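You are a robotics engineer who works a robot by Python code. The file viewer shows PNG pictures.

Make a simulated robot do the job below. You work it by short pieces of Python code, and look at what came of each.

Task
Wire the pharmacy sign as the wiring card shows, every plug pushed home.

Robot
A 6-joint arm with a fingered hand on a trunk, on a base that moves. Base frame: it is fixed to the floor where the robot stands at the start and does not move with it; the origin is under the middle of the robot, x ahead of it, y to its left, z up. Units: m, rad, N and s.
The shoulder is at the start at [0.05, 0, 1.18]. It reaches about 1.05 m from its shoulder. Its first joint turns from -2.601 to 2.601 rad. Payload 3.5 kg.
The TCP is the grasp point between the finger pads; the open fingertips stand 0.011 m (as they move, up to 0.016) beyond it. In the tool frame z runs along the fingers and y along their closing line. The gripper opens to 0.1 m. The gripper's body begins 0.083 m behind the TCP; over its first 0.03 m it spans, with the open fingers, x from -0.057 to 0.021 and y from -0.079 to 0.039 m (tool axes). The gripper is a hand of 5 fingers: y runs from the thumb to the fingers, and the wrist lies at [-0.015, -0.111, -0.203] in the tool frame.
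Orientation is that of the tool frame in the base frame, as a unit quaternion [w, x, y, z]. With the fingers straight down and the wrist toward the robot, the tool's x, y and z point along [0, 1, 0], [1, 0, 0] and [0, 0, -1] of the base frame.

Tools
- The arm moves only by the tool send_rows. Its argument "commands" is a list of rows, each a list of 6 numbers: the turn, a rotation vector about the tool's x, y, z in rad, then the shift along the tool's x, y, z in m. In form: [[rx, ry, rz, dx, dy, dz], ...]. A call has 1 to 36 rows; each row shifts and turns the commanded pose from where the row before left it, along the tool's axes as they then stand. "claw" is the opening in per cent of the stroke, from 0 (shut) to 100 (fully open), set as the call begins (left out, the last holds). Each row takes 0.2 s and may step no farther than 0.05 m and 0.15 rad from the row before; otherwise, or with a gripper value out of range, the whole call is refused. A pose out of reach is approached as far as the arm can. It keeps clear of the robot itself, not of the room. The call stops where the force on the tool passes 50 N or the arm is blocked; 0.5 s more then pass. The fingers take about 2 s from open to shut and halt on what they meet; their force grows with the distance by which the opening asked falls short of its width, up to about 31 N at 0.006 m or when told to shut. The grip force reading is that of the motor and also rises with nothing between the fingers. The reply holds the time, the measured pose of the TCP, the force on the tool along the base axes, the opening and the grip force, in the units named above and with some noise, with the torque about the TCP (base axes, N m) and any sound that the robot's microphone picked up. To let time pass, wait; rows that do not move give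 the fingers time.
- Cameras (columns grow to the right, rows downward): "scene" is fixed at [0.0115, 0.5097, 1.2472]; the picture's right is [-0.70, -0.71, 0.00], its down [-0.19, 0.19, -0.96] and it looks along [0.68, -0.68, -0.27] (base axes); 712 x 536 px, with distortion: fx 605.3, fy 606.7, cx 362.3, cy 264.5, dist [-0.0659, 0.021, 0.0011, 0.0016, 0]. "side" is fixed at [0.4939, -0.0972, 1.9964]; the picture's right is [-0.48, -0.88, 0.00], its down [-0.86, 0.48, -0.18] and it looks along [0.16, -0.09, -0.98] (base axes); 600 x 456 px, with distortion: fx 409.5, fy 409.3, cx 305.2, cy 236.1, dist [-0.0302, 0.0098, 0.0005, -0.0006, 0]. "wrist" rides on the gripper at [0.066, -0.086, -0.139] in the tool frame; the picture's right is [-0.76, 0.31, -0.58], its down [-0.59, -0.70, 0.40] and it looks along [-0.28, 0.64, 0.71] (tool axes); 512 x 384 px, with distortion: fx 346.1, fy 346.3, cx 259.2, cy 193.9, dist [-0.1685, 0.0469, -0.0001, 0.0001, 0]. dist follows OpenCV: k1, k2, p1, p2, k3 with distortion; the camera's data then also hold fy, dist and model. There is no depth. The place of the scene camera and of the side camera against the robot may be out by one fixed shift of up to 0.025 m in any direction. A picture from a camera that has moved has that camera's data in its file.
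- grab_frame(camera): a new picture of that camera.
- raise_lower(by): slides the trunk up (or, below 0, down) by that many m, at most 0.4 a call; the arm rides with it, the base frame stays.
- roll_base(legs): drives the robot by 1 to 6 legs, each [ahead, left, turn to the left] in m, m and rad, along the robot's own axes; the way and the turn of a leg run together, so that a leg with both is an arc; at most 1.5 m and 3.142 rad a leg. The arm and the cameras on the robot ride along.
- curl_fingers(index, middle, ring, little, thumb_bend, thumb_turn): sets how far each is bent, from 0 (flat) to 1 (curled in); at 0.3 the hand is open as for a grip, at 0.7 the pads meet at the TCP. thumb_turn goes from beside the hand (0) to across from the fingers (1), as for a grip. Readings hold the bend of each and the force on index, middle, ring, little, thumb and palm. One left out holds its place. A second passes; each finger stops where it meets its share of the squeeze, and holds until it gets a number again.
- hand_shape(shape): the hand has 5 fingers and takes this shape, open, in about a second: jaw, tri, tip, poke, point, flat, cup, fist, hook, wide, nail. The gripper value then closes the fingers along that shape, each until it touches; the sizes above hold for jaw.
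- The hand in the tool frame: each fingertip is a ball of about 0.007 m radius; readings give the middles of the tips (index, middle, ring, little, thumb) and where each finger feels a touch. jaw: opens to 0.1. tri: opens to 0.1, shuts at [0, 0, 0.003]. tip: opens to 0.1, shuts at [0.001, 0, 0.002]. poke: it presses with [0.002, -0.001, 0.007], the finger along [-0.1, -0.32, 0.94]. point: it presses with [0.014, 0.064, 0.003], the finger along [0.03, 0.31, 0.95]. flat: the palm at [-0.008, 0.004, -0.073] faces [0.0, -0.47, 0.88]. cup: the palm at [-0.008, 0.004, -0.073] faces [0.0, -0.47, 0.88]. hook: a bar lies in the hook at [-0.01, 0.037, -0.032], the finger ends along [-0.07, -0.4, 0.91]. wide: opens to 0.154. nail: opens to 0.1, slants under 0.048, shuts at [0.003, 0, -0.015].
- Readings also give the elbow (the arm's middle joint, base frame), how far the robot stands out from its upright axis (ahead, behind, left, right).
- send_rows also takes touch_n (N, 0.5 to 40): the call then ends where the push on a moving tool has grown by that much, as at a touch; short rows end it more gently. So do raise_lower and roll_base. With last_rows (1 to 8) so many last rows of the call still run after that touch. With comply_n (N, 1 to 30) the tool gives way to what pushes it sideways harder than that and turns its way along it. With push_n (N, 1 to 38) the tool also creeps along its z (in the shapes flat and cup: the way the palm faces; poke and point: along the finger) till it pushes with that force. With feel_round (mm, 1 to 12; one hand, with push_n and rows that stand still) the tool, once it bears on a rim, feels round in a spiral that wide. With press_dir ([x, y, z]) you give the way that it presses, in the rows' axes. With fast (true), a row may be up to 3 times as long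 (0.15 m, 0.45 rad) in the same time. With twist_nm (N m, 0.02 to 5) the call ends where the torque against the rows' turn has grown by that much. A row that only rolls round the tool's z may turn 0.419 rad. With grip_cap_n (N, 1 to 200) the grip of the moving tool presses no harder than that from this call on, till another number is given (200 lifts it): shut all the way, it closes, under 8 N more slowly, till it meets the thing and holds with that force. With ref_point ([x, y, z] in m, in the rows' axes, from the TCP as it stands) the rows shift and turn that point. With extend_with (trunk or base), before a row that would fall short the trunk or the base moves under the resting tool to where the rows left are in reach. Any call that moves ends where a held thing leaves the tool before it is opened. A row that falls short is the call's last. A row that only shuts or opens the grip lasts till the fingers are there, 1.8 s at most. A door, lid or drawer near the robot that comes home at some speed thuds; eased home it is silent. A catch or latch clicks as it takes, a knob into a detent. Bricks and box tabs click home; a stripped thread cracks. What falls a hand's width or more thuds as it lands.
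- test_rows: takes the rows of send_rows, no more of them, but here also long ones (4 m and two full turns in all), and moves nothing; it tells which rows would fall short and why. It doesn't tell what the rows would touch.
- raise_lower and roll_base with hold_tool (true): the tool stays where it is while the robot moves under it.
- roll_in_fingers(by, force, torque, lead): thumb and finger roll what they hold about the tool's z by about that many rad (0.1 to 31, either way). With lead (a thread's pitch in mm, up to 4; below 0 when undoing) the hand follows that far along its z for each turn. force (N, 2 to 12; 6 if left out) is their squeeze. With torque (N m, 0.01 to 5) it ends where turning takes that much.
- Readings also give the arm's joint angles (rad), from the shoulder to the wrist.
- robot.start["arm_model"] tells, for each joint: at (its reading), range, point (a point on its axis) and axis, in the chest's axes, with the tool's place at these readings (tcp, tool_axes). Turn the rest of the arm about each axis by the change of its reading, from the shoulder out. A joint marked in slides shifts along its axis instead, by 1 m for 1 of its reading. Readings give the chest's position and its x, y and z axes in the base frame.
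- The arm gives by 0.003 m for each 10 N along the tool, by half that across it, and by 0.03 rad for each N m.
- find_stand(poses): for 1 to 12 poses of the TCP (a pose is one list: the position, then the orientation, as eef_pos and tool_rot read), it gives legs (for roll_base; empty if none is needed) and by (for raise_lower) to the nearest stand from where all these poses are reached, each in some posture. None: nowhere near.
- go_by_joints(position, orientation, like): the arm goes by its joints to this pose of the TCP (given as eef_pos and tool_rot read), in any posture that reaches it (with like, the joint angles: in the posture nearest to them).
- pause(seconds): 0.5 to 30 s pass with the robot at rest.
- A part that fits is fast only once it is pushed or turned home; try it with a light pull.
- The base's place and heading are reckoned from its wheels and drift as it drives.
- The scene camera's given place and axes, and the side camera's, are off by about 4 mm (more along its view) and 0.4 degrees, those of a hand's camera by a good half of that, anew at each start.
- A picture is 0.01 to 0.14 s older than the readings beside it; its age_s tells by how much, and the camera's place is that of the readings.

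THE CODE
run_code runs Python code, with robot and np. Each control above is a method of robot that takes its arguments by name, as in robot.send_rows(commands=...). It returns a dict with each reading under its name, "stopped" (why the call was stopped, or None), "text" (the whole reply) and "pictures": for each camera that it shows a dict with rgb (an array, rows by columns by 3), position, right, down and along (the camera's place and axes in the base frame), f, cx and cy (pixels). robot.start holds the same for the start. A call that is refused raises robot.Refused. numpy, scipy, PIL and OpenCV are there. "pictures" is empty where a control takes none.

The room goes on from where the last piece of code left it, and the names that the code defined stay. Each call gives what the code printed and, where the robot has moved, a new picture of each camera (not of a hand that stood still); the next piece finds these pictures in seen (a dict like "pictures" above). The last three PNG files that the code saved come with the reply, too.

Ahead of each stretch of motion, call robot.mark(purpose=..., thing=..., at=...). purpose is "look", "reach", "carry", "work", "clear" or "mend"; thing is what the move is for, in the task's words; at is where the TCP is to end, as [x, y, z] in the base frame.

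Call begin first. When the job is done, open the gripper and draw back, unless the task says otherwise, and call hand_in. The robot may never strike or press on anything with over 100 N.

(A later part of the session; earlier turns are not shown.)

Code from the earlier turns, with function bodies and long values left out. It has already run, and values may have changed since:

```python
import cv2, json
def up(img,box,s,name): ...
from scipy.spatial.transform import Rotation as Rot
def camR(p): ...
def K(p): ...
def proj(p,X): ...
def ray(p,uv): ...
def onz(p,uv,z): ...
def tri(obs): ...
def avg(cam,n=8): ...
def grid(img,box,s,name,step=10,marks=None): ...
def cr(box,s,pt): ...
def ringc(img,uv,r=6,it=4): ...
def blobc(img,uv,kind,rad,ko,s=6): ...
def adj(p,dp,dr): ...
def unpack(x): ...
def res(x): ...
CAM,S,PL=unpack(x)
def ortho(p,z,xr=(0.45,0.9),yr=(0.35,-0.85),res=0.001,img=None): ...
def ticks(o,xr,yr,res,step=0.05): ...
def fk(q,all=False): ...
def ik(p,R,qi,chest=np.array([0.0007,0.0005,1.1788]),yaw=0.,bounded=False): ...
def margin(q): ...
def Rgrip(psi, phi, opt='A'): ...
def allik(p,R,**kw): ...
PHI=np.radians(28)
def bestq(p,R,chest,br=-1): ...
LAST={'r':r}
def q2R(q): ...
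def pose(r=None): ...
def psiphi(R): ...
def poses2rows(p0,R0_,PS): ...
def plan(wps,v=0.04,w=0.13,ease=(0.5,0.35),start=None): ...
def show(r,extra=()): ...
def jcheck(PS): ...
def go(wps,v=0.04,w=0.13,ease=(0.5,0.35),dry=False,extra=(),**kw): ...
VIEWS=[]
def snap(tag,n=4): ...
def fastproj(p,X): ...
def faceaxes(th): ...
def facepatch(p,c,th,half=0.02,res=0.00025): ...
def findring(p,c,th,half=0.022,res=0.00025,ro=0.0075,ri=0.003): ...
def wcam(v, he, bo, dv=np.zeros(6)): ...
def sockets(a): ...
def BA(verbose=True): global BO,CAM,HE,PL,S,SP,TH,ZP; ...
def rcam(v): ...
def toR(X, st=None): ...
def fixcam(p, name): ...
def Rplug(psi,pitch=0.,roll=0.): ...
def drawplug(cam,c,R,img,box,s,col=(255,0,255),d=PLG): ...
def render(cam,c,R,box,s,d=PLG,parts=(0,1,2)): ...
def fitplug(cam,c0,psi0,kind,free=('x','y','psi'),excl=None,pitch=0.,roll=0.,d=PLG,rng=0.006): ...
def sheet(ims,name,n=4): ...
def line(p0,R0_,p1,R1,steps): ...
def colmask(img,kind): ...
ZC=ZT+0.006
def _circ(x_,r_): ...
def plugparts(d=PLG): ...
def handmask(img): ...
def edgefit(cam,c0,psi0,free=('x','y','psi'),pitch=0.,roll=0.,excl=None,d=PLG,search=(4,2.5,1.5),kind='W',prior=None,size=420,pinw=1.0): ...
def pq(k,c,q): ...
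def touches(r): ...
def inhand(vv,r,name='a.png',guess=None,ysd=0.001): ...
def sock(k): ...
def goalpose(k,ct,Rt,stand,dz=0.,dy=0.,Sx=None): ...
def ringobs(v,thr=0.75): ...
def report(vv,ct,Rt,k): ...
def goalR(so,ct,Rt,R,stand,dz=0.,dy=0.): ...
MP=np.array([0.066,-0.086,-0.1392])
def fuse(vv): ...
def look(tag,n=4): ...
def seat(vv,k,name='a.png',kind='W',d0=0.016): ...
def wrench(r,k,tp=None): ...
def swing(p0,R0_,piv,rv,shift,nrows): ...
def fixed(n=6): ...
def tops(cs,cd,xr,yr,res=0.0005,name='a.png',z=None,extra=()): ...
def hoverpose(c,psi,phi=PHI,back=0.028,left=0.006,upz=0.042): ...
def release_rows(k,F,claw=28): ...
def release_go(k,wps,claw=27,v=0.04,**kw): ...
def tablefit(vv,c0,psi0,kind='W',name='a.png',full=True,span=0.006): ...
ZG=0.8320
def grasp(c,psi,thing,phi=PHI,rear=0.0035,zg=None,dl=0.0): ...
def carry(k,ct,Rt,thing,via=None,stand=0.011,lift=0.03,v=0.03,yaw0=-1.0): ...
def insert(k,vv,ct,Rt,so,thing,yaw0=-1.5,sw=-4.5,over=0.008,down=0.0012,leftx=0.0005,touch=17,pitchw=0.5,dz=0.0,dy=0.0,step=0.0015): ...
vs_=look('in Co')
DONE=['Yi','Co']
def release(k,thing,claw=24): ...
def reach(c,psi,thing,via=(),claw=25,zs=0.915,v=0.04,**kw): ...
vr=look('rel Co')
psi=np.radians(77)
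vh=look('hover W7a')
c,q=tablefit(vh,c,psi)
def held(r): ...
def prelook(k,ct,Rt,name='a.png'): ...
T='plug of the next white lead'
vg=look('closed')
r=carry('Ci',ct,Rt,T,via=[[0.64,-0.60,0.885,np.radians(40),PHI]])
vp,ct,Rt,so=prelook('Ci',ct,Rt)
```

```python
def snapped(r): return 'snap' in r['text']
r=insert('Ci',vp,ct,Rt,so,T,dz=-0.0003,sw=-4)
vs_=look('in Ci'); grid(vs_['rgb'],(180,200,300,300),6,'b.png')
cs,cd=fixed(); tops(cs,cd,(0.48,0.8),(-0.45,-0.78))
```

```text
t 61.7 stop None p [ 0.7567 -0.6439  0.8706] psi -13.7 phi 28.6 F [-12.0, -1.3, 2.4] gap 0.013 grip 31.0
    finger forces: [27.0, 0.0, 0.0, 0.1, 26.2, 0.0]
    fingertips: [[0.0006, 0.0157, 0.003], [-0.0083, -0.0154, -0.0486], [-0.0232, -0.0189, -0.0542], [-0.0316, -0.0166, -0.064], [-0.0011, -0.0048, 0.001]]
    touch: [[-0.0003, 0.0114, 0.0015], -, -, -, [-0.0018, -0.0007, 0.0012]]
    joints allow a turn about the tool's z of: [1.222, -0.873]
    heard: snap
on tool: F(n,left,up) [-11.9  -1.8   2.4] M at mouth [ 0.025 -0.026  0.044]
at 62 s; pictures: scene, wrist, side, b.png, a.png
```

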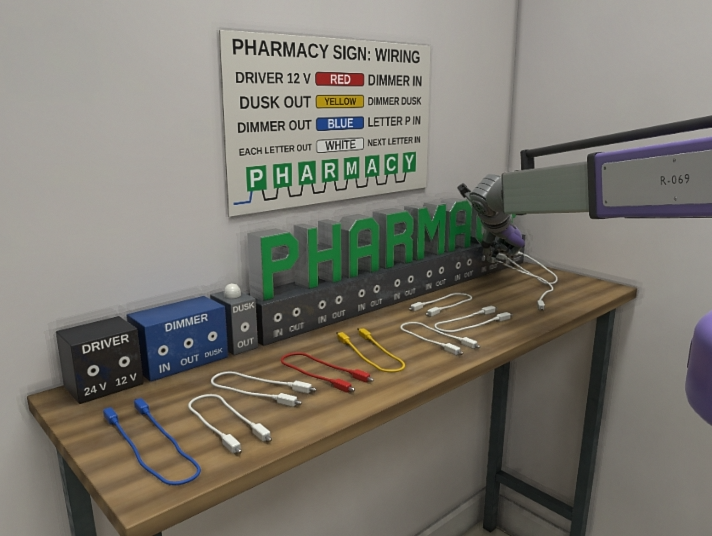

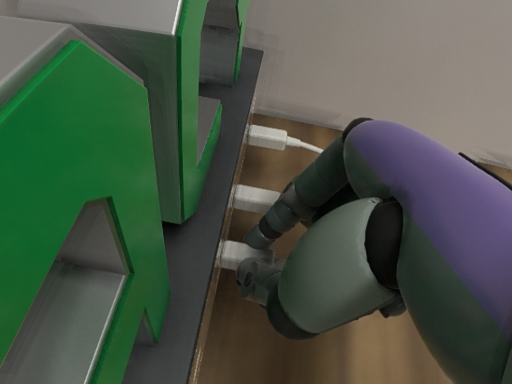

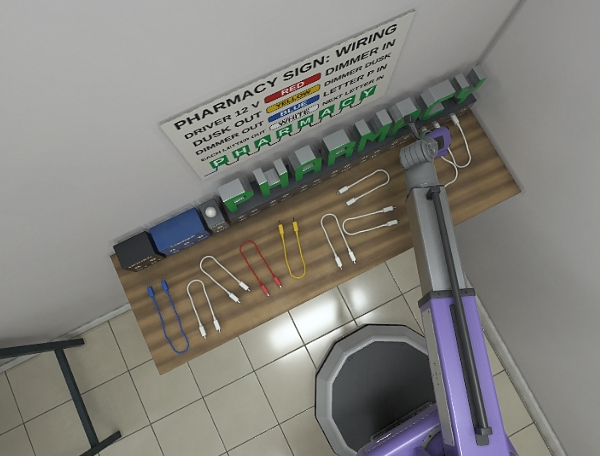

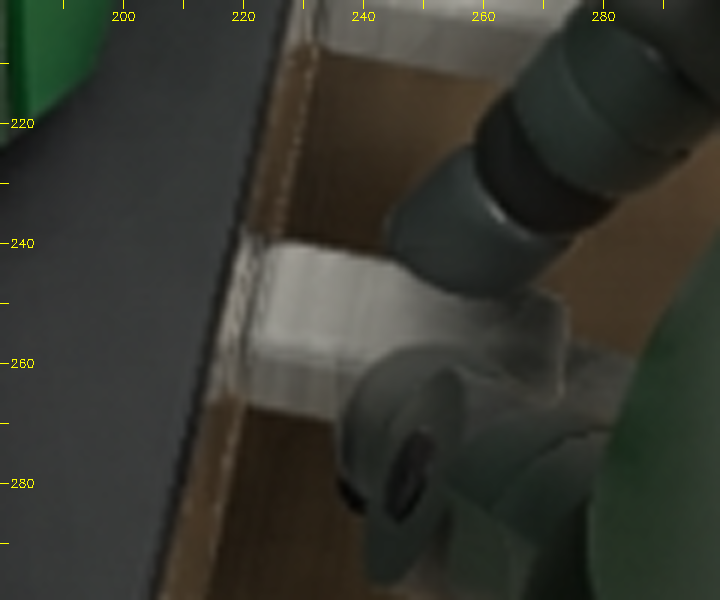

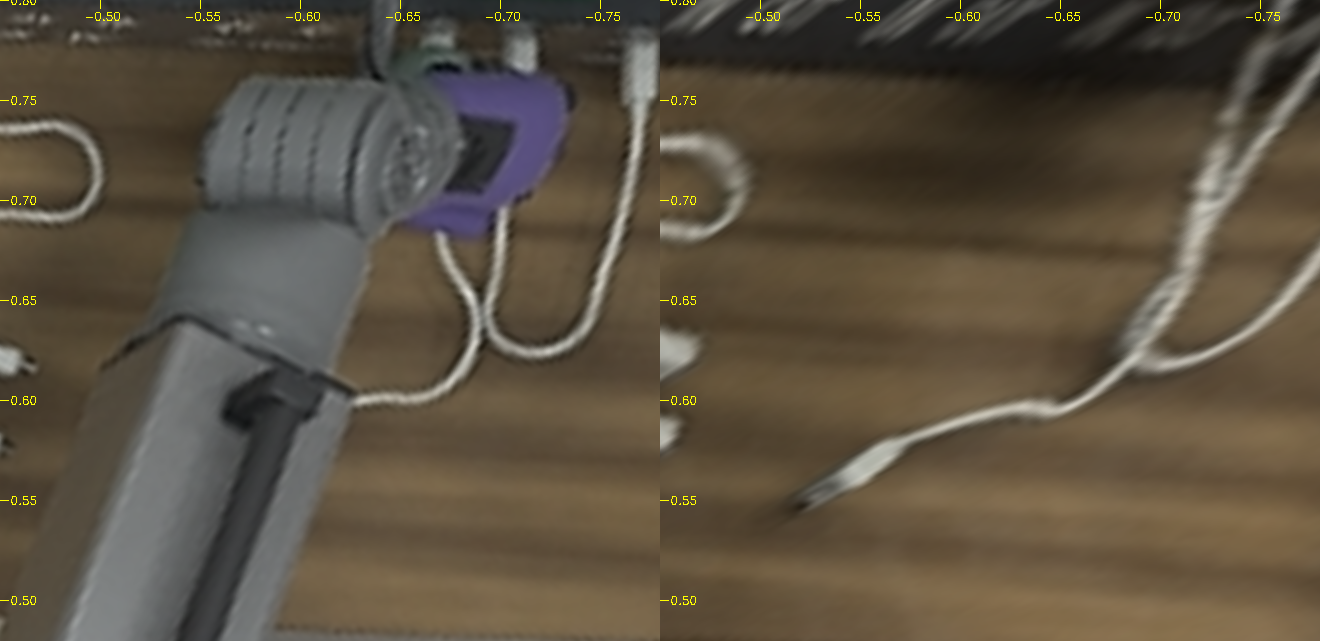

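```python
DONE.append('Ci')
c,q,im=fitplug(cs,[0.562,-0.545,ZC],np.radians(120),'W'); print(c,np.degrees(q['psi']))
r=release('Ci',T,claw=22)
T='second plug of the white lead'; c=np.array([0.562,-0.545,ZC]); psi=np.radians(119)
r=reach(c,psi,T)
vh=look('hover W7b'); c,q=tablefit(vh,c,psi,span=0.012)
```

```text
[ 0.5644 -0.5468  0.8268] 126.60685236625879
t 63.2 stop None p [ 0.7489 -0.6464  0.8844] psi -13.4 phi 28.7 F [0.4, -0.6, 0.2] gap 0.0251 grip 0.1
    finger forces: [0.0, 0.0, 0.0, 0.0, 0.1, 0.0]
    joints allow a turn about the tool's z of: [1.571, -0.873]
t 67.4 stop None p [ 0.5748 -0.578   0.8882] psi 113.1 phi 28.2 F [-0.4, -0.1, -0.4] gap 0.0282 grip 0.1
    out of reach, approached as far as the arm can: row 18 (row 18: the arm would meet the robot's body; short by 0.004 m and 0.035 rad)
    joints allow a turn about the tool's z of: [2.793, 0.0]
table [ 0.5627 -0.546   0.8266] psi 125.5 pitch -0.5 roll -1.7 [28.0, 12.0, 9.2, 2.7, 2.6] 93 0.12
at 67 s; pictures: scene, wrist, side, a.png
```

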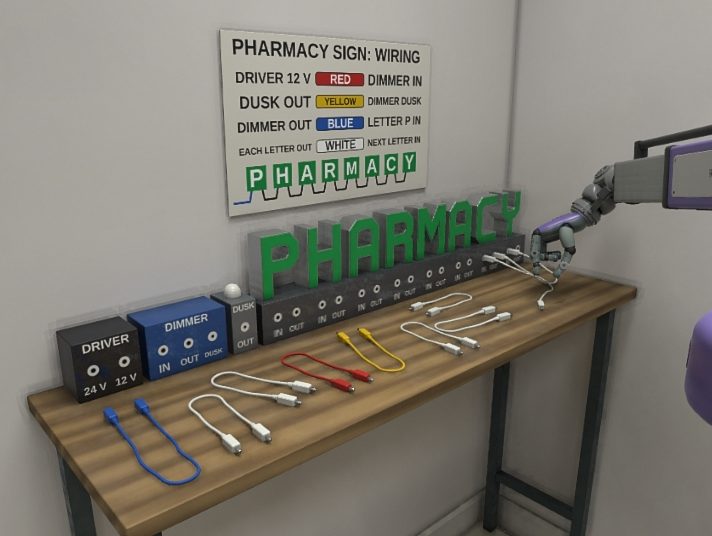

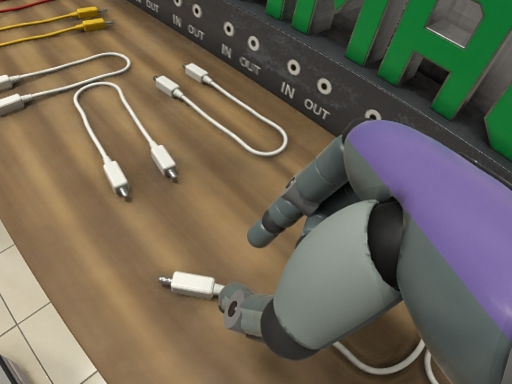

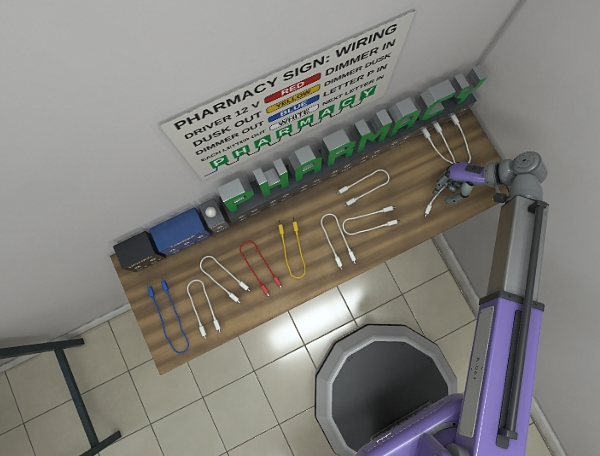

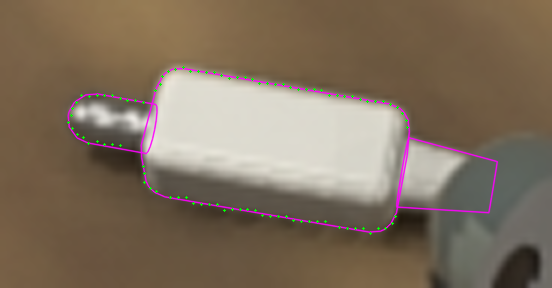

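```python
WC=np.array([-0.0151,-0.1113,-0.203])
def camang(p,R,chest=None):
    ch=np.array(LAST['r']['chest position']) if chest is None else np.array(chest)
    sh=ch+[0.05,0,0]; wc=p+R@WC; f=R.T@(sh-wc); L=np.linalg.norm(f); f/=L; cdir=MP-WC; cdir/=np.linalg.norm(cdir)
    return np.degrees(np.arccos(f@cdir)),L,f
def probe(p,psi,phi,via=None):
    p0,R0_=pose(); PS=[]
    for (a,b,c_) in (via or [])+[(p,psi,phi)]: PS.append((np.array(a),Rgrip(b,c_)))
    t=robot.test_rows(commands=poses2rows(p0,R0_,PS))['text']
    return t
print(camang(*pose()), LAST['r']['joint angles'], LAST['r']['chest position'])
t=c+[0.003,-0.005,0]; t[2]=ZG
for ph in (28,24,20,15):
    for ps in (115,120,125,135,150,180):
        tx=probe(t,np.radians(ps),np.radians(ph)); print(ph,ps,round(camang(t,Rgrip(np.radians(ps),np.radians(ph)))[0],1),tx.split('\n')[0][:230])
print(tx)
```

```text
(np.float64(39.034568965372465), np.float64(0.6946169158380556), array([ 0.897 , -0.3365,  0.2868])) [0.819, 1.398, 0.0, 0.215, 0.763, -1.599, -1.117] [-0.0012, -0.2217, 1.1798]
28 115 41.2 every row is in reach
28 120 37.6 would fall short: row 1 (row 1: the arm would meet the robot's body; short by 0.063 m and 0.105 rad; no clear posture reaches the last pose from here; it does with the base -0.071 m ahead and -0.071 to the left; it does with the t
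28 125 34.2 would fall short: row 1 (row 1: the arm would meet the robot's body; short by 0.063 m and 0.209 rad; no clear posture reaches the last pose from here; it does with the base -0.141 m ahead and -0.141 to the left; it does with the t
28 135 28.5 would fall short: row 1 (row 1: the arm would meet the robot's body; short by 0.063 m and 0.384 rad; no clear posture reaches the last pose from here; it does with the base 0.0 m ahead and -0.3 to the left; it does with the tool t
28 150 23.6 would fall short: row 1 (row 1: the arm would meet the robot's body; short by 0.063 m and 0.646 rad; no clear posture reaches the last pose from here; it does with the base 0.45 m ahead and 0.0 to the left; it does with the tool t
28 180 31.0 would fall short: row 1 (row 1: the arm would meet the robot's body; short by 0.063 m and 1.169 rad; no clear posture reaches the last pose from here; it does with the base 0.45 m ahead and 0.0 to the left; it does with the tool t
24 115 43.8 every row is in reach
24 120 40.3 would fall short: row 1 (row 1: the arm would meet the robot's body; short by 0.061 m and 0.14 rad; no clear posture reaches the last pose from here; it does with the base -0.1 m ahead and 0.0 to the left; it does with the tool tu
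24 125 37.1 would fall short: row 1 (row 1: the arm would meet the robot's body; short by 0.063 m and 0.209 rad; no clear posture reaches the last pose from here; it does with the base -0.071 m ahead and -0.071 to the left; it does with the t
24 135 31.6 would fall short: row 1 (row 1: the arm would meet the robot's body; short by 0.063 m and 0.384 rad; no clear posture reaches the last pose from here; it does with the base -0.141 m ahead and -0.141 to the left; it does with the t
24 150 27.1 would fall short: row 1 (row 1: the arm would meet the robot's body; short by 0.063 m and 0.646 rad; no clear posture reaches the last pose from here; it does with the base 0.3 m ahead and 0.0 to the left; it does with the tool tu
24 180 33.9 would fall short: row 1 (row 1: the arm would meet the robot's body; short by 0.063 m and 1.169 rad; no clear posture reaches the last pose from here; it does with the base 0.071 m ahead and -0.071 to the left; it does with the to
20 115 46.6 every row is in reach
20 120 43.2 would fall short: row 1 (row 1: the arm would meet the robot's body; short by 0.061 m and 0.175 rad; another posture of the arm reaches the last pose; with extend_with the robot looks for a place from which the rows are in reach)
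20 125 40.1 would fall short: row 1 (row 1: the arm would meet the robot's body; short by 0.063 m and 0.244 rad; no clear posture reaches the last pose from here; it does with the base -0.1 m ahead and 0.0 to the left; it does with the tool t
20 135 34.9 would fall short: row 1 (row 1: the arm would meet the robot's body; short by 0.063 m and 0.419 rad; no clear posture reaches the last pose from here; it does with the base -0.141 m ahead and -0.141 to the left; it does with the t
20 150 30.7 would fall short: row 1 (row 1: the arm would meet the robot's body; short by 0.063 m and 0.663 rad; no clear posture reaches the last pose from here; it does with the base 0.2 m ahead and 0.0 to the left; it does with the tool tu
20 180 36.9 would fall short: row 1 (row 1: the arm would meet the robot's body; short by 0.063 m and 1.169 rad; another posture of the arm reaches the last pose; with extend_with the robot looks for a place from which the rows are in reach)
15 115 50.4 every row is in reach
15 120 47.1 would fall short: row 1 (row 1: the arm would meet the robot's body; short by 0.056 m and 0.227 rad; another posture of the arm reaches the last pose; with extend_with the robot looks for a place from which the rows are in reach)
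15 125 44.1 would fall short: row 1 (row 1: the arm would meet the robot's body; short by 0.063 m and 0.314 rad; another posture of the arm reaches the last pose; with extend_with the robot looks for a place from which the rows are in reach)
15 135 39.3 would fall short: row 1 (row 1: the arm would meet the robot's body; short by 0.063 m and 0.454 rad; another posture of the arm reaches the last pose; with extend_with the robot looks for a place from which the rows are in reach)
15 150 35.3 would fall short: row 1 (row 1: the arm would meet the robot's body; short by 0.063 m and 0.681 rad; no clear posture reaches the last pose from here; it does with the base 0.1 m ahead and 0.0 to the left; it does with the tool tu
15 180 40.7 would fall short: row 1 (row 1: the arm would meet the robot's body; short by 0.063 m and 1.204 rad; another posture of the arm reaches the last pose; with extend_with the robot looks for a place from which the rows are in reach)
would fall short: row 1 (row 1: the arm would meet the robot's body; short by 0.063 m and 1.204 rad; another posture of the arm reaches the last pose; with extend_with the robot looks for a place from which the rows are in reach)
fingertips at the last pose, as now bent (base frame): [[0.565, -0.534, 0.829], [0.583, -0.565, 0.86], [0.599, -0.57, 0.865], [0.61, -0.569, 0.871], [0.565, -0.573, 0.829]]
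at 67 s; pictures: scene, wrist, side
```

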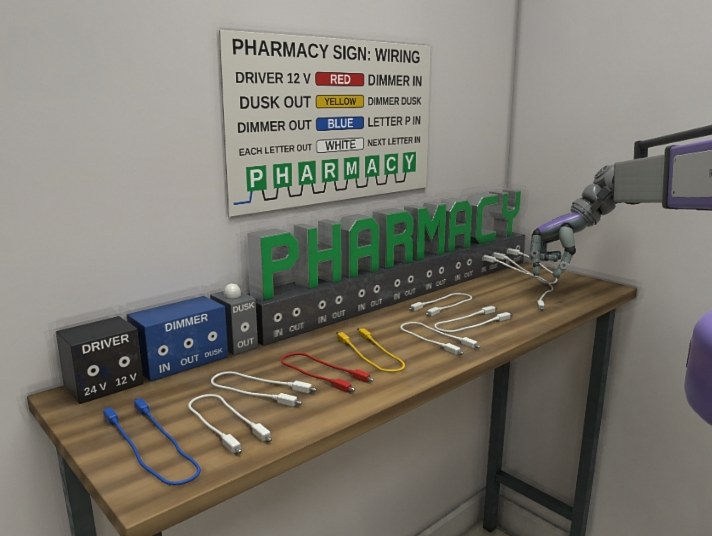

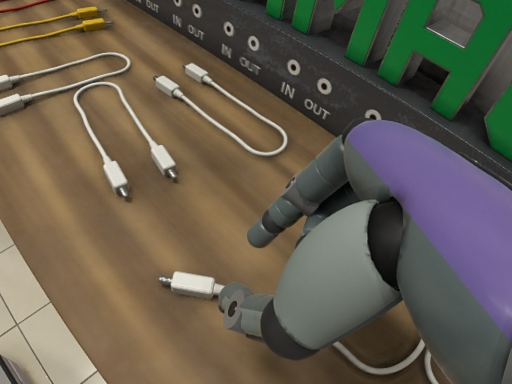

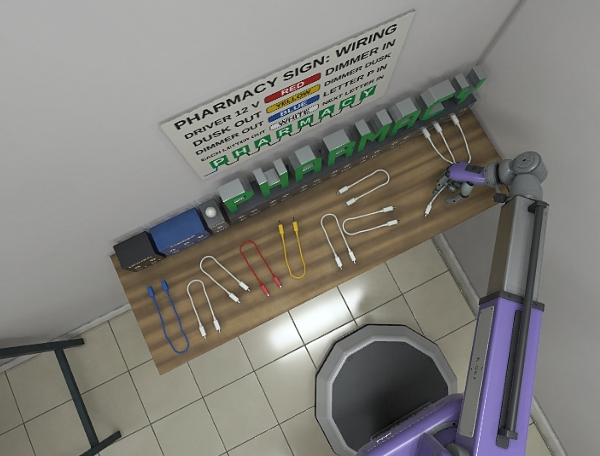

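```python
import re
def firstshort(PS):
    p0,R0_=pose(); t=robot.test_rows(commands=poses2rows(p0,R0_,PS))['text']
    m=re.search(r'\(row (\d+): ([^;]*)',t); return (int(m.group(1))-1,m.group(2)) if m else (None,t.split('\n')[0])
qn=np.array(LAST['r']['joint angles']); chn=np.array(LAST['r']['chest position'])
BD=[]
for P in (t,np.array([0.56,-0.24,ZG]),np.array([0.60,0.0,ZG])):
  for ph in (28,20,12,5):
    pss=list(np.arange(104,236,4.))
    PS=[(pose()[0],Rgrip(np.radians(100),PHI)),(P,Rgrip(np.radians(100),np.radians(ph)))]+[(P,Rgrip(np.radians(a),np.radians(ph))) for a in pss]
    i,why=firstshort(PS)
    if i is None or i<2: print(P,ph,i,why); continue
    a=pss[i-2]; Rg=Rgrip(np.radians(a),np.radians(ph)); ca=camang(P,Rg); q_,e=ik(P,Rg,qn,chest=chn)
    print(P,ph,'short at psi',a,why,'camang %.1f'%ca[0],ca[2].round(2),q_.round(2)); BD.append(ca[2])
```

```text
[ 0.5657 -0.551   0.832 ] 28 short at psi 120.0 the arm would meet the robot's body camang 37.6 [ 0.94 -0.25  0.22] [ 0.79  1.32  0.    0.22  0.74 -1.6  -1.24]
[ 0.5657 -0.551   0.832 ] 20 short at psi 128.0 the arm would meet the robot's body camang 38.4 [ 0.98 -0.14  0.11] [ 0.77  1.33  0.    0.21  0.69 -1.57 -1.4 ]
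[ 0.5657 -0.551   0.832 ] 12 short at psi 216.0 joint 5 at its end (1 is at the shoulder) camang 63.0 [ 0.41  0.91 -0.12] [ 0.55  1.37  0.    0.27  0.09 -2.04 -2.67]
[ 0.5657 -0.551   0.832 ] 5 None every row is in reach
[ 0.56  -0.24   0.832] 28 1 joint 3 at its end (1 is at the shoulder)
[ 0.56  -0.24   0.832] 20 1 joint 3 at its end (1 is at the shoulder)
[ 0.56  -0.24   0.832] 12 1 joint 3 at its end (1 is at the shoulder)
[ 0.56  -0.24   0.832] 5 1 joint 3 at its end (1 is at the shoulder)
[0.6   0.    0.832] 28 short at psi 176.0 the arm would meet the robot's body camang 36.5 [ 0.95 -0.22  0.21] [-0.16  1.31  0.    0.2   0.74 -1.61 -1.26]
[0.6   0.    0.832] 20 1 joint 3 at its end (1 is at the shoulder)
[0.6   0.    0.832] 12 1 joint 3 at its end (1 is at the shoulder)
[0.6   0.    0.832] 5 1 joint 3 at its end (1 is at the shoulder)
at 67 s; pictures: scene, wrist, side
```

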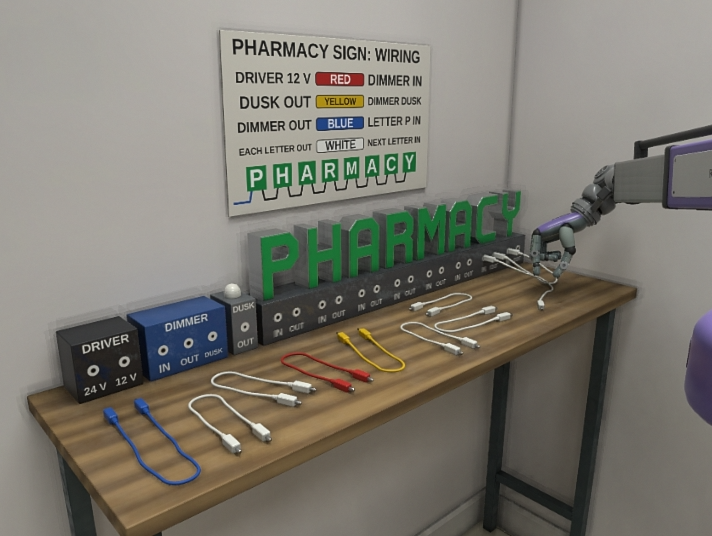

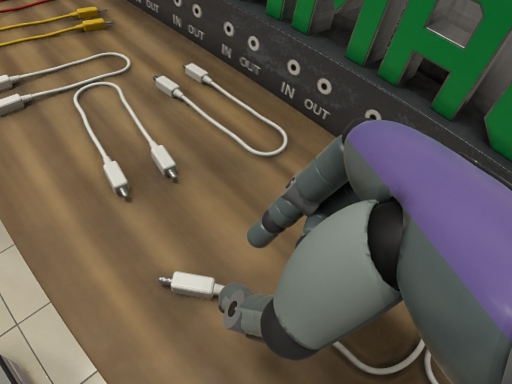

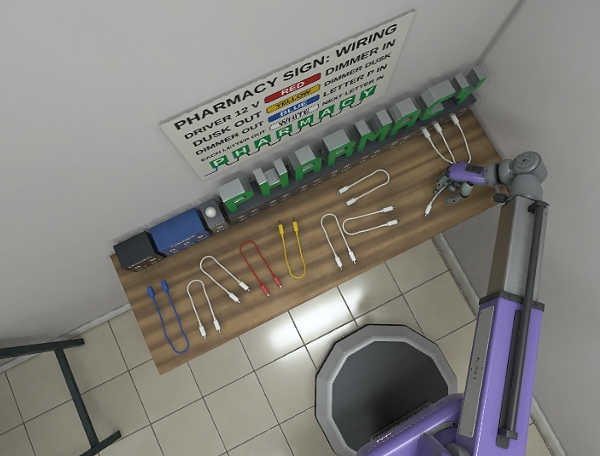

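```python
def jcheck(PS):
    q=np.array(LAST['r']['joint angles']); ch=np.array(LAST['r']['chest position']); ax=np.array(LAST['r']['chest axes']); yaw=np.arctan2(ax[0][1],ax[0][0]); worst=(9,None,None); dq=0
    for p,R in PS:
        q2,e=ik(p,R,q,chest=ch,yaw=yaw); dq=max(dq,np.abs(q2-q).max()); q=q2; m=np.r_[margin(q),np.radians(camang(p,R)[0]-39.5)]
        if m.min()<worst[0]: worst=(round(float(m.min()),3),int(m.argmin()),p.round(3))
    return worst,q.round(2),round(float(dq),2)
def checked(rows):
    t=robot.test_rows(commands=rows)['text']
    assert t.startswith('every row'),t
def go(wps,v=0.04,w=0.13,ease=(0.5,0.35),dry=False,extra=(),**kw):
    rows,PS=plan(wps,v,w,ease); jc=jcheck(PS)
    if dry or jc[0][0]<0: print(len(rows),'rows',jc); print(robot.test_rows(commands=rows[:36])['text'].split('\n')[0])
    if dry: return
    checked(rows)
    return show(robot.send_rows(commands=rows,**kw),extra)
def grasp(c,psi,thing,phi=PHI,rear=0.0045,zg=None,dl=0.0,dpsi=0.0,dry=False,claw=None):
    a=np.array([np.cos(psi),np.sin(psi),0]); l=np.array([-a[1],a[0],0]); psi=psi+np.radians(dpsi); Rg=Rgrip(psi,phi)
    t=c-a*rear-Rg@np.array([0.001,0.0015,0.0033])+l*dl; t[2]=zg or ZG
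    p0=VIEWS[-1]['pose'][0]; R0_=pose()[1]; ps0=psiphi(R0_)[0]; psi=ps0+(psi-ps0+np.pi)%(2*np.pi)-np.pi
    rows,PS=plan([[*(t+[0,0,0.02]-a*0.003),psi-0.2*(psi-ps0),phi],[*t,psi,phi]],v=0.016,ease=(0.6,0.2),start=(p0,R0_))
    if dry: print(jcheck(PS),robot.test_rows(commands=rows)['text'].split('\n')[0]); return
    checked(rows)
    robot.mark(purpose='reach',thing=thing,at=[float(x_) for x_ in t])
    r=show(robot.send_rows(commands=rows,**({} if claw is None else {'claw':claw})),('finger forces','touch')); print('aimed',t)
    if max(r['finger forces'])>8 or abs(r['ft_force'][2])>8: print('unexpected touch'); return r
    r=show(robot.send_rows(commands=[[0]*6],claw=0),('fingertips','finger forces','touch'))
    return r
r=grasp(c,q['psi'],T,phi=np.radians(24),dpsi=-7.5); assert held(r)
vg=look('closed'); ct,Rt,im=inhand(vg,r,name='b.png')
```

```text
Traceback (most recent call last):
  File "code41", line 29, in <module>
    r=grasp(c,q['psi'],T,phi=np.radians(24),dpsi=-7.5); assert held(r)
  File "code41", line 23, in grasp
    checked(rows)
    ~~~~~~~^^^^^^
  File "code41", line 10, in checked
    assert t.startswith('every row'),t
           ~~~~~~~~~~~~^^^^^^^^^^^^^
AssertionError: would fall short: row 1, 2, 3, 4, 5, 6 (row 1: the arm would meet the robot's body; short by 0.008 m and 0.017 rad; no clear posture reaches the last pose from here; it does with the base -0.1 m ahead and 0.0 to the left; it does with the tool turned by [0.105, -0.209, -0.105] rad about the base axes; with extend_with the robot looks for a place from which the rows are in reach)
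fingertips at the last pose, as now bent (base frame): [[0.582, -0.545, 0.829], [0.565, -0.579, 0.858], [0.569, -0.596, 0.86], [0.575, -0.606, 0.863], [0.548, -0.563, 0.829]]
at 67 s; pictures: scene, wrist, side
```

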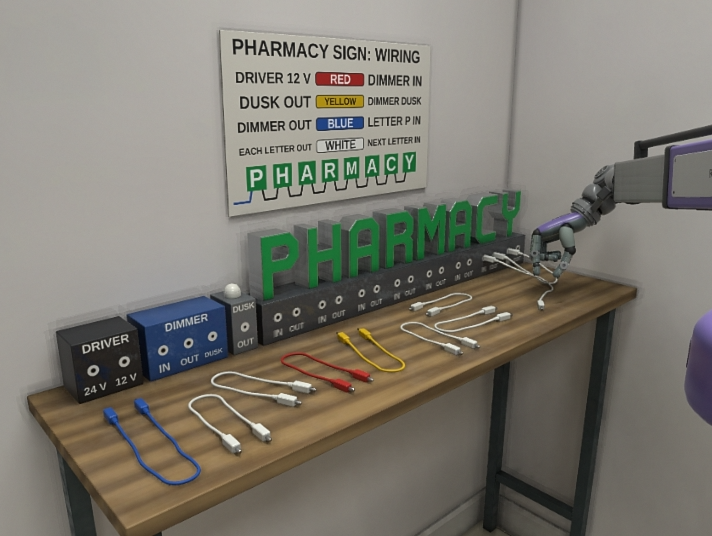

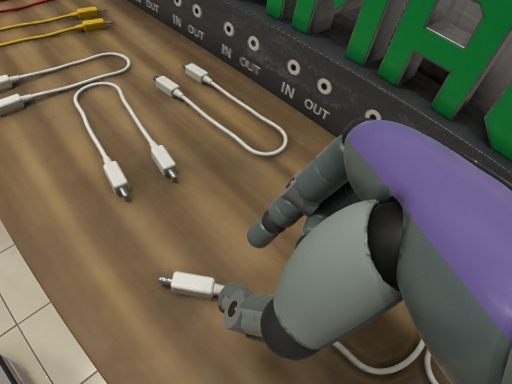

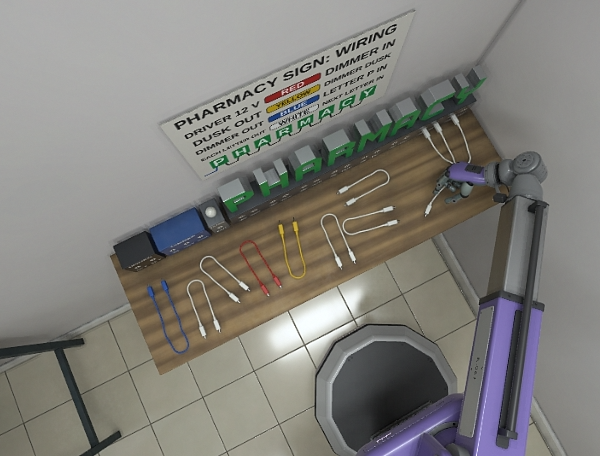

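```python
def grasprows(c,psi,phi,dpsi,rear=0.0045,first=None,zg=None,dl=0.0):
    a=np.array([np.cos(psi),np.sin(psi),0]); l=np.array([-a[1],a[0],0]); psi=psi+np.radians(dpsi); Rg=Rgrip(psi,phi)
    t=c-a*rear-Rg@np.array([0.001,0.0015,0.0033])+l*dl; t[2]=zg or ZG
    p0=VIEWS[-1]['pose'][0]; R0_=pose()[1]; ps0=psiphi(R0_)[0]; psi=ps0+(psi-ps0+np.pi)%(2*np.pi)-np.pi
    mid=[*(t+[0,0,0.02]-a*0.003),psi-0.2*(psi-ps0) if first is None else ps0+np.radians(first),phi]
    rows,PS=plan([mid,[*t,psi,phi]],v=0.016,ease=(0.6,0.2),start=(p0,R0_)); return rows,PS,t
for ph in (24,22,20):
    for dp in (-7.5,-5):
        for first in (0,-3,-6):
            rows,PS,t=grasprows(c,q['psi'],np.radians(ph),dp,first=first)
            print(ph,dp,first,[round(camang(*x_)[0],1) for x_ in PS],robot.test_rows(commands=rows)['text'].split('\n')[0][:60])
```

```text
24 -7.5 0 [np.float64(40.2), np.float64(41.4), np.float64(42.1), np.float64(42.2), np.float64(41.9), np.float64(41.5)] every row is in reach
24 -7.5 -3 [np.float64(40.7), np.float64(42.4), np.float64(43.2), np.float64(43.0), np.float64(42.2), np.float64(41.5)] every row is in reach
24 -7.5 -6 [np.float64(41.3), np.float64(43.5), np.float64(44.4), np.float64(43.7), np.float64(42.5), np.float64(41.5)] every row is in reach
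24 -5 0 [np.float64(40.1), np.float64(41.2), np.float64(41.6), np.float64(41.2), np.float64(40.5), np.float64(39.8)] would fall short: row 4, 5, 6 (row 4: the arm would meet the
24 -5 -3 [np.float64(40.7), np.float64(42.2), np.float64(42.7), np.float64(41.9), np.float64(40.8), np.float64(39.8)] would fall short: row 5, 6 (row 5: the arm would meet the ro
24 -5 -6 [np.float64(41.3), np.float64(43.3), np.float64(43.8), np.float64(42.5), np.float64(40.9), np.float64(39.8)] would fall short: row 5 (row 5: the arm would meet the robot
22 -7.5 0 [np.float64(40.5), np.float64(42.1), np.float64(43.2), np.float64(43.5), np.float64(43.3), np.float64(42.9)] every row is in reach
22 -7.5 -3 [np.float64(41.0), np.float64(43.1), np.float64(44.3), np.float64(44.3), np.float64(43.6), np.float64(42.9)] every row is in reach
22 -7.5 -6 [np.float64(41.6), np.float64(44.1), np.float64(45.4), np.float64(45.0), np.float64(43.9), np.float64(42.9)] every row is in reach
22 -5 0 [np.float64(40.4), np.float64(41.8), np.float64(42.6), np.float64(42.5), np.float64(41.9), np.float64(41.3)] would fall short: row 6 (row 6: the arm would meet the robot
22 -5 -3 [np.float64(41.0), np.float64(42.9), np.float64(43.7), np.float64(43.2), np.float64(42.2), np.float64(41.3)] would fall short: row 6 (row 6: the arm would meet the robot
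22 -5 -6 [np.float64(41.6), np.float64(44.0), np.float64(44.8), np.float64(43.8), np.float64(42.3), np.float64(41.3)] every row is in reach
20 -7.5 0 [np.float64(40.8), np.float64(42.7), np.float64(44.3), np.float64(44.8), np.float64(44.7), np.float64(44.4)] every row is in reach
20 -7.5 -3 [np.float64(41.3), np.float64(43.8), np.float64(45.3), np.float64(45.6), np.float64(45.0), np.float64(44.4)] every row is in reach
20 -7.5 -6 [np.float64(41.9), np.float64(44.8), np.float64(46.5), np.float64(46.3), np.float64(45.3), np.float64(44.4)] every row is in reach
20 -5 0 [np.float64(40.7), np.float64(42.5), np.float64(43.7), np.float64(43.8), np.float64(43.3), np.float64(42.8)] every row is in reach
20 -5 -3 [np.float64(41.3), np.float64(43.6), np.float64(44.8), np.float64(44.5), np.float64(43.6), np.float64(42.8)] every row is in reach
20 -5 -6 [np.float64(41.9), np.float64(44.6), np.float64(45.9), np.float64(45.2), np.float64(43.7), np.float64(42.8)] every row is in reach
at 67 s; pictures: scene, wrist, side
```

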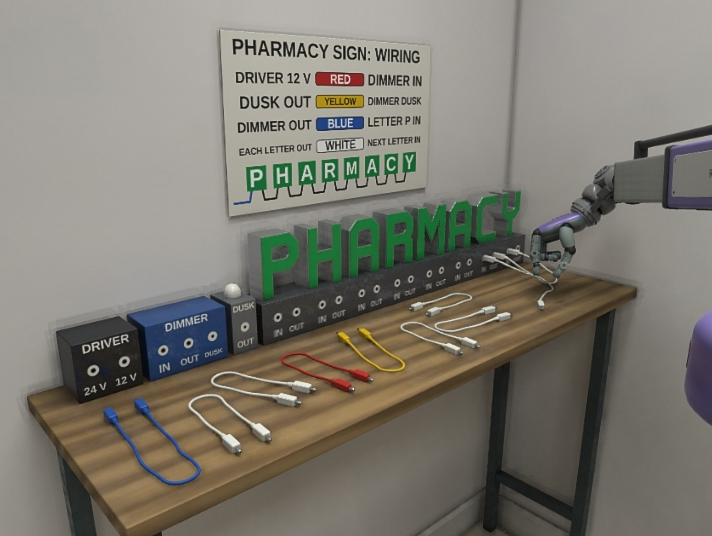

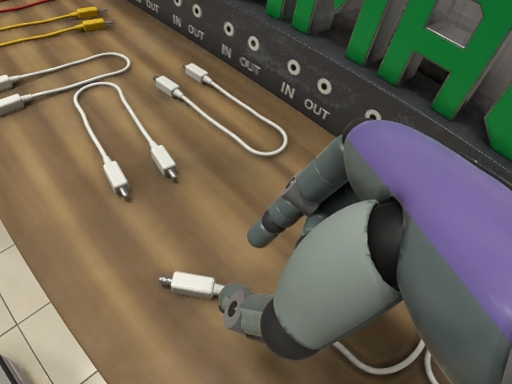

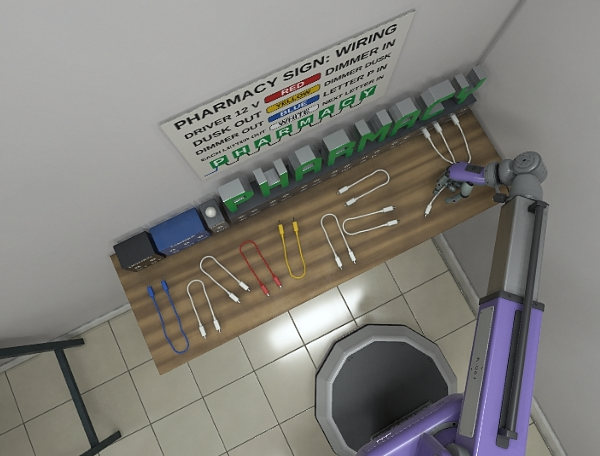

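```python
def grasp(c,psi,thing,phi=PHI,dpsi=-3.0,claw=None,**kw):
    rows,PS,t=grasprows(c,psi,phi,dpsi,**kw); checked(rows)
    robot.mark(purpose='reach',thing=thing,at=[float(x_) for x_ in t])
    r=show(robot.send_rows(commands=rows,**({} if claw is None else {'claw':claw})),('finger forces','touch')); print('aimed',t)
    if max(r['finger forces'])>8 or abs(r['ft_force'][2])>8 or np.linalg.norm(pose()[0]-t)>0.004: print('unexpected'); return r
    return show(robot.send_rows(commands=[[0]*6],claw=0),('fingertips','finger forces','touch'))
def carry(k,ct,Rt,thing,via=None,stand=0.011,lift=0.03,v=0.03,yaw0=-1.0,turn0=0.0,dry=False):
    so=sock(k); pg,psg,phg=goalpose(k,ct,Rt,stand); ps,ph=psiphi(pose()[1]); phg=0.5*(phg+ph); psg+=np.radians(yaw0)
    pg=goalR(so,ct,Rt,Rgrip(psg,phg),stand); n,u,w=faceaxes(so[1]); p0=pose()[0]
    wps=[[*(p0+[0,0,lift]),ps+np.radians(turn0),ph]]+(via or [])+[[*(pg-n*0.035+w*0.008),psg+0.12*(ps-psg),phg],[*pg,psg,phg]]
    if not dry: robot.mark(purpose='carry',thing=thing,at=[float(a) for a in pg])
    return go(wps,v=v,ease=(0.3,0.25),extra=('fingertips','finger forces','touch'),dry=dry)
r=grasp(c,q['psi'],T,phi=np.radians(23),dpsi=-8,first=-3); assert held(r)
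vg=look('closed'); ct,Rt,im=inhand(vg,r,name='b.png')
r=carry('A2o',ct,Rt,T,via=[[0.63,-0.555,0.885,np.radians(65),np.radians(23)]],turn0=-8,stand=0.014)
vp,ct,Rt,so=prelook('A2o',ct,Rt)
```

```text
t 68.9 stop None p [ 0.566  -0.5543  0.8318] psi 117.6 phi 22.8 F [0.6, -0.1, 1.8] gap 0.0285 grip 0.1
    finger forces: [0.1, 0.1, 0.0, 0.1, 1.8, 0.1]
    touch: [-, -, -, -, [-0.0055, -0.0204, 0.0111]]
    joints allow a turn about the tool's z of: [3.142, 0.0]
aimed [ 0.565  -0.5523  0.832 ]
t 70.8 stop None p [ 0.5655 -0.5543  0.8321] psi 117.6 phi 22.8 F [0.5, -0.3, 0.9] gap 0.0151 grip 13.5
    mean force: [-0.23, -0.34, 1.33]
    finger forces: [10.8, 0.0, 0.1, 0.0, 10.8, 0.0]
    fingertips: [[0.0013, 0.0124, 0.0031], [-0.0077, -0.0136, -0.0375], [-0.0227, -0.0189, -0.048], [-0.0304, -0.0186, -0.0578], [0.0005, -0.008, 0.0003]]
    touch: [[0.002, 0.0094, 0.0025], -, -, -, [0.0007, -0.0023, 0.0017]]
    joints allow a turn about the tool's z of: [3.142, 0.0]
held [ 0.5644 -0.545   0.8267] psi 122.4 pitch -2.2 roll -25.4 [28.0, 12.0, 9.2, 2.7, 2.6] 54 0.07
{'x': 0.72, 'y': 0.51, 'z': 1.41, 'psi': 1.19, 'pitch': 2.0, 'roll': 0.77} rel yaw 4.7 pinch in plug [-6.7 -1.5  3.1]
t 75.2 stop None p [ 0.73   -0.584   0.8689] psi -8.2 phi 24.1 F [0.6, -0.1, -0.8] gap 0.0157 grip 13.4
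    finger forces: [10.8, 0.1, 0.1, 0.1, 10.7, 0.0]
    fingertips: [[0.0013, 0.0124, 0.0031], [-0.0081, -0.0164, -0.0501], [-0.0229, -0.0201, -0.056], [-0.0322, -0.0169, -0.064], [0.0014, -0.0091, 0.0024]]
    touch: [[0.0016, 0.0074, 0.0029], -, -, -, [0.002, -0.0041, 0.0021]]
    joints allow a turn about the tool's z of: [1.745, -0.873]
held [ 0.7386 -0.5866  0.8627] psi -6.1 pitch 3.0 roll 2.1 [28.0, 12.0, 9.2, 2.7, 2.6] 83 0.07
{'x': 0.13, 'y': 0.52, 'z': 0.88, 'psi': 1.57, 'pitch': 2.66, 'roll': 2.03} rel yaw 2.1 pinch in plug [-5.4 -0.2  4.6]
socket seen - model [0.2 0.5 0. ]
tip - socket: ahead -13.2 left 2.0 up 0.3 mm; axis yaw -3.8 pitch 3.0
at 75 s; pictures: scene, wrist, side, b.png, a.png
```

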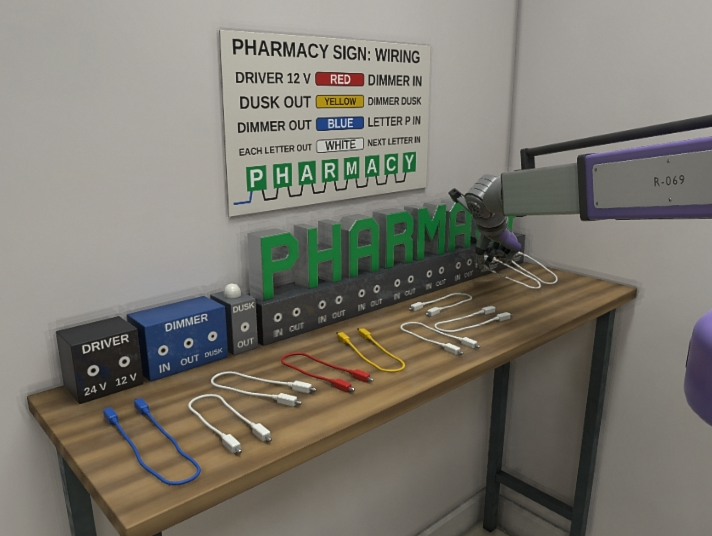

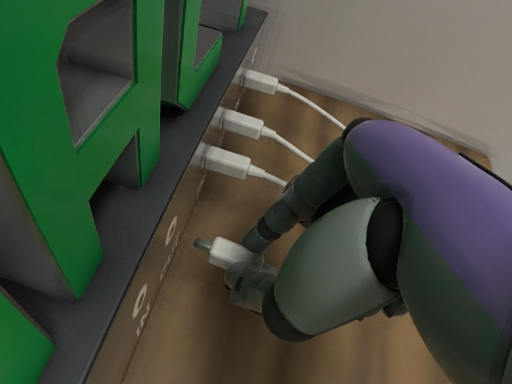

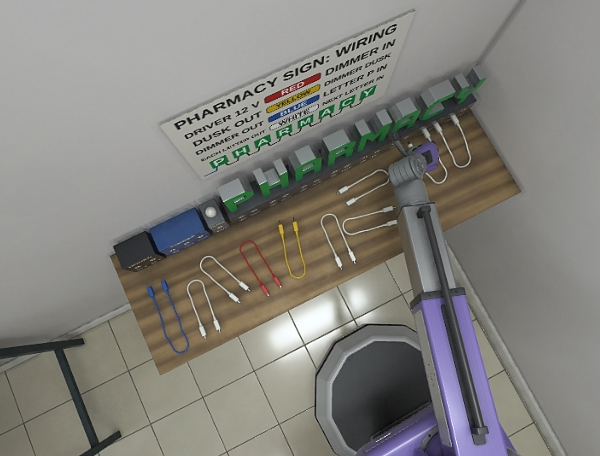

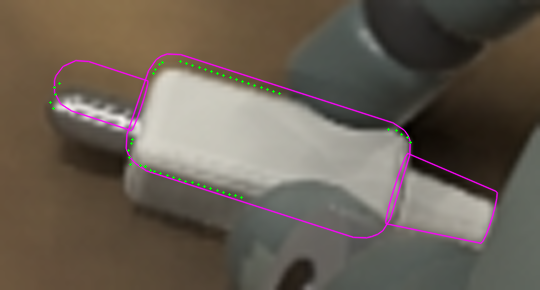

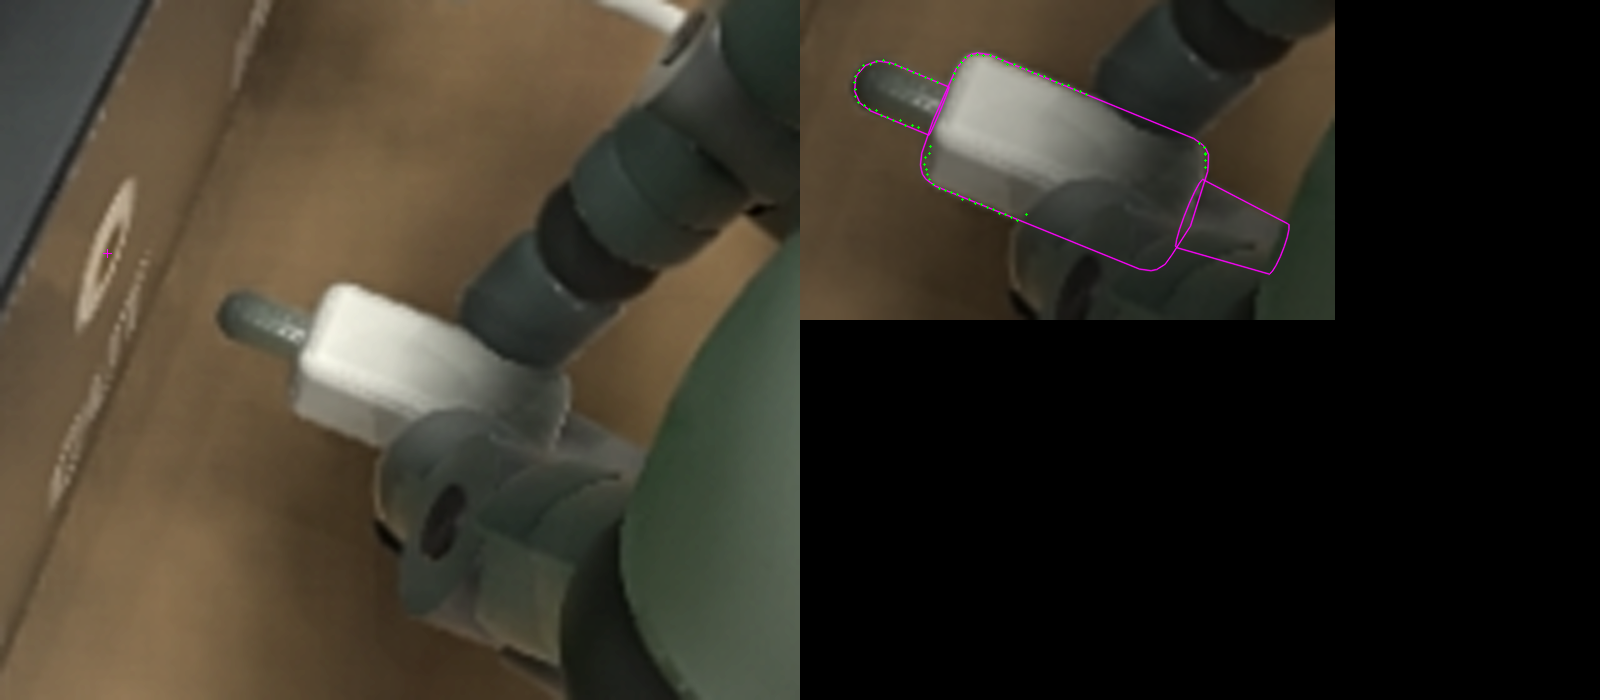

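```python
print(vp['rings'])
r=insert('A2o',vp,ct,Rt,so,T,yaw0=-2.5,sw=-6,leftx=0.001,over=0.009,dz=0.0,pitchw=0.4)
vs_=look('in A2o'); grid(vs_['rgb'],(180,200,300,300),6,'b.png')
```

```text
{'A2i': array([139.7716, 300.4022]), 'A2o': array([170.9207, 230.1361])}
t 79.3 stop None p [ 0.7557 -0.5864  0.8688] psi -13.0 phi 22.6 F [-11.3, -1.1, 3.4] gap 0.0133 grip 31.0
    finger forces: [26.1, 0.0, 0.1, 0.0, 24.5, 0.0]
    fingertips: [[0.0006, 0.014, 0.0026], [-0.0076, -0.0166, -0.0489], [-0.0227, -0.0184, -0.055], [-0.0323, -0.0168, -0.0632], [-0.0018, -0.0059, 0.0004]]
    touch: [[-0.0007, 0.0102, 0.003], -, -, -, [-0.0009, -0.0019, 0.0011]]
    joints allow a turn about the tool's z of: [1.396, -0.873]
    heard: snap
on tool: F(n,left,up) [-11.2  -1.6   3.4] M at mouth [-0.015  0.015  0.026]
at 79 s; pictures: scene, wrist, side, b.png
```

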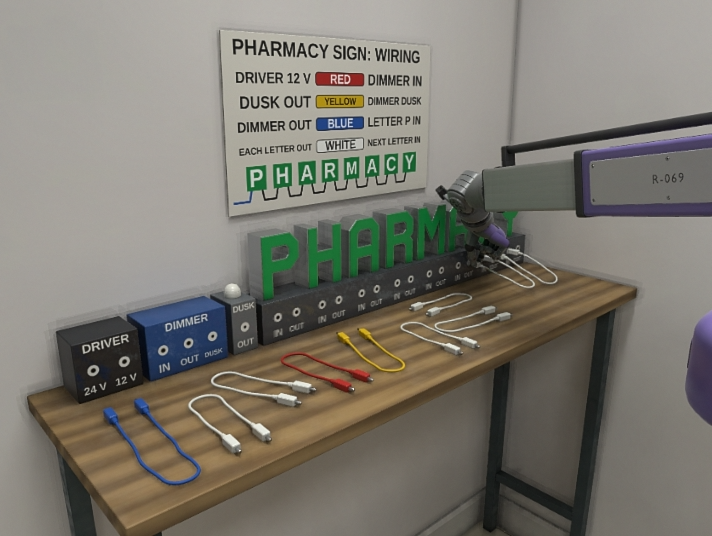

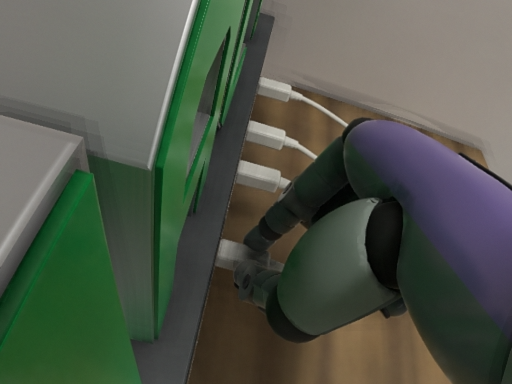

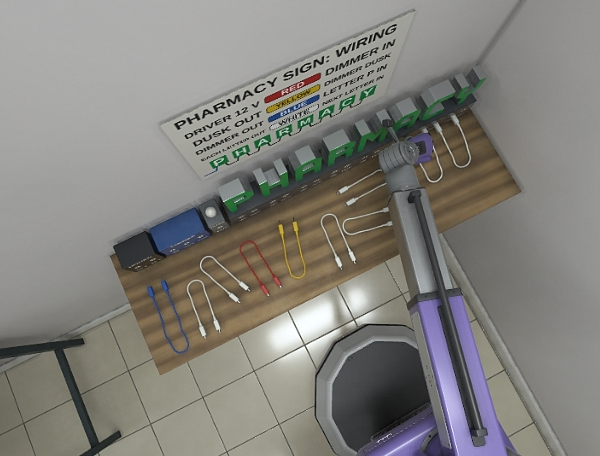

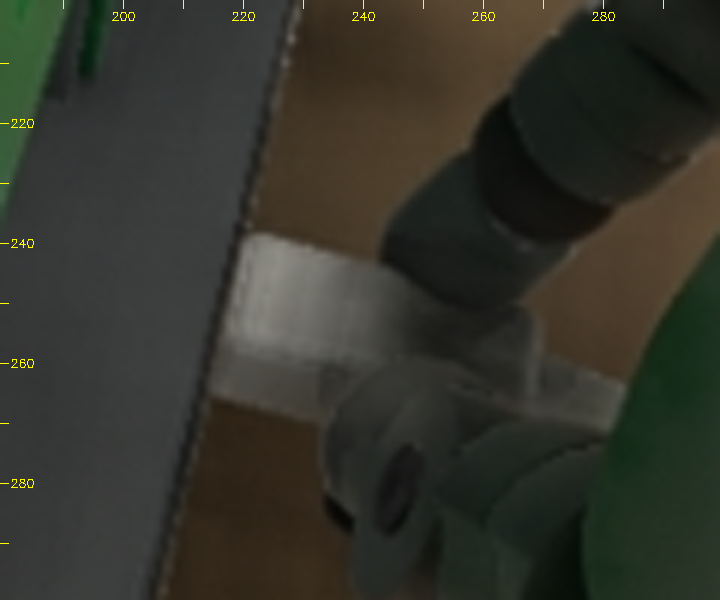

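```python
DONE.append('A2o')
r=release('A2o',T,claw=24)
T='plug of the third white lead'; c=np.array([0.735,-0.362,ZC]); psi=np.radians(90)
r=reach(c,psi,T,via=[[0.705,-0.49,0.92,np.radians(40),PHI]])
vh=look('hover W5a'); c,q=tablefit(vh,c,psi)
print(sock('Ri'),sock('Ro'))
```

```text
t 80.7 stop None p [ 0.749  -0.5897  0.8842] psi -12.9 phi 22.7 F [0.0, -0.3, -0.4] gap 0.0234 grip 0.1
    finger forces: [0.0, 0.0, 0.0, 0.0, 0.1, 0.0]
    joints allow a turn about the tool's z of: [1.571, -0.873]
t 84.3 stop None p [ 0.7286 -0.3944  0.8746] psi 90.0 phi 27.5 F [0.1, 0.0, 0.8] gap 0.0224 grip 0.1
    joints allow a turn about the tool's z of: [2.618, -0.873]
table [ 0.7327 -0.3599  0.8264] psi 91.4 pitch -0.3 roll -1.3 [28.0, 12.0, 9.2, 2.7, 2.6] 99 0.13
(array([ 0.7842, -0.3567,  0.8636]), np.float64(-0.04069206094616364)) (array([ 0.7826, -0.3966,  0.8636]), np.float64(-0.04069206094616364))
at 84 s; pictures: scene, wrist, side, a.png
```

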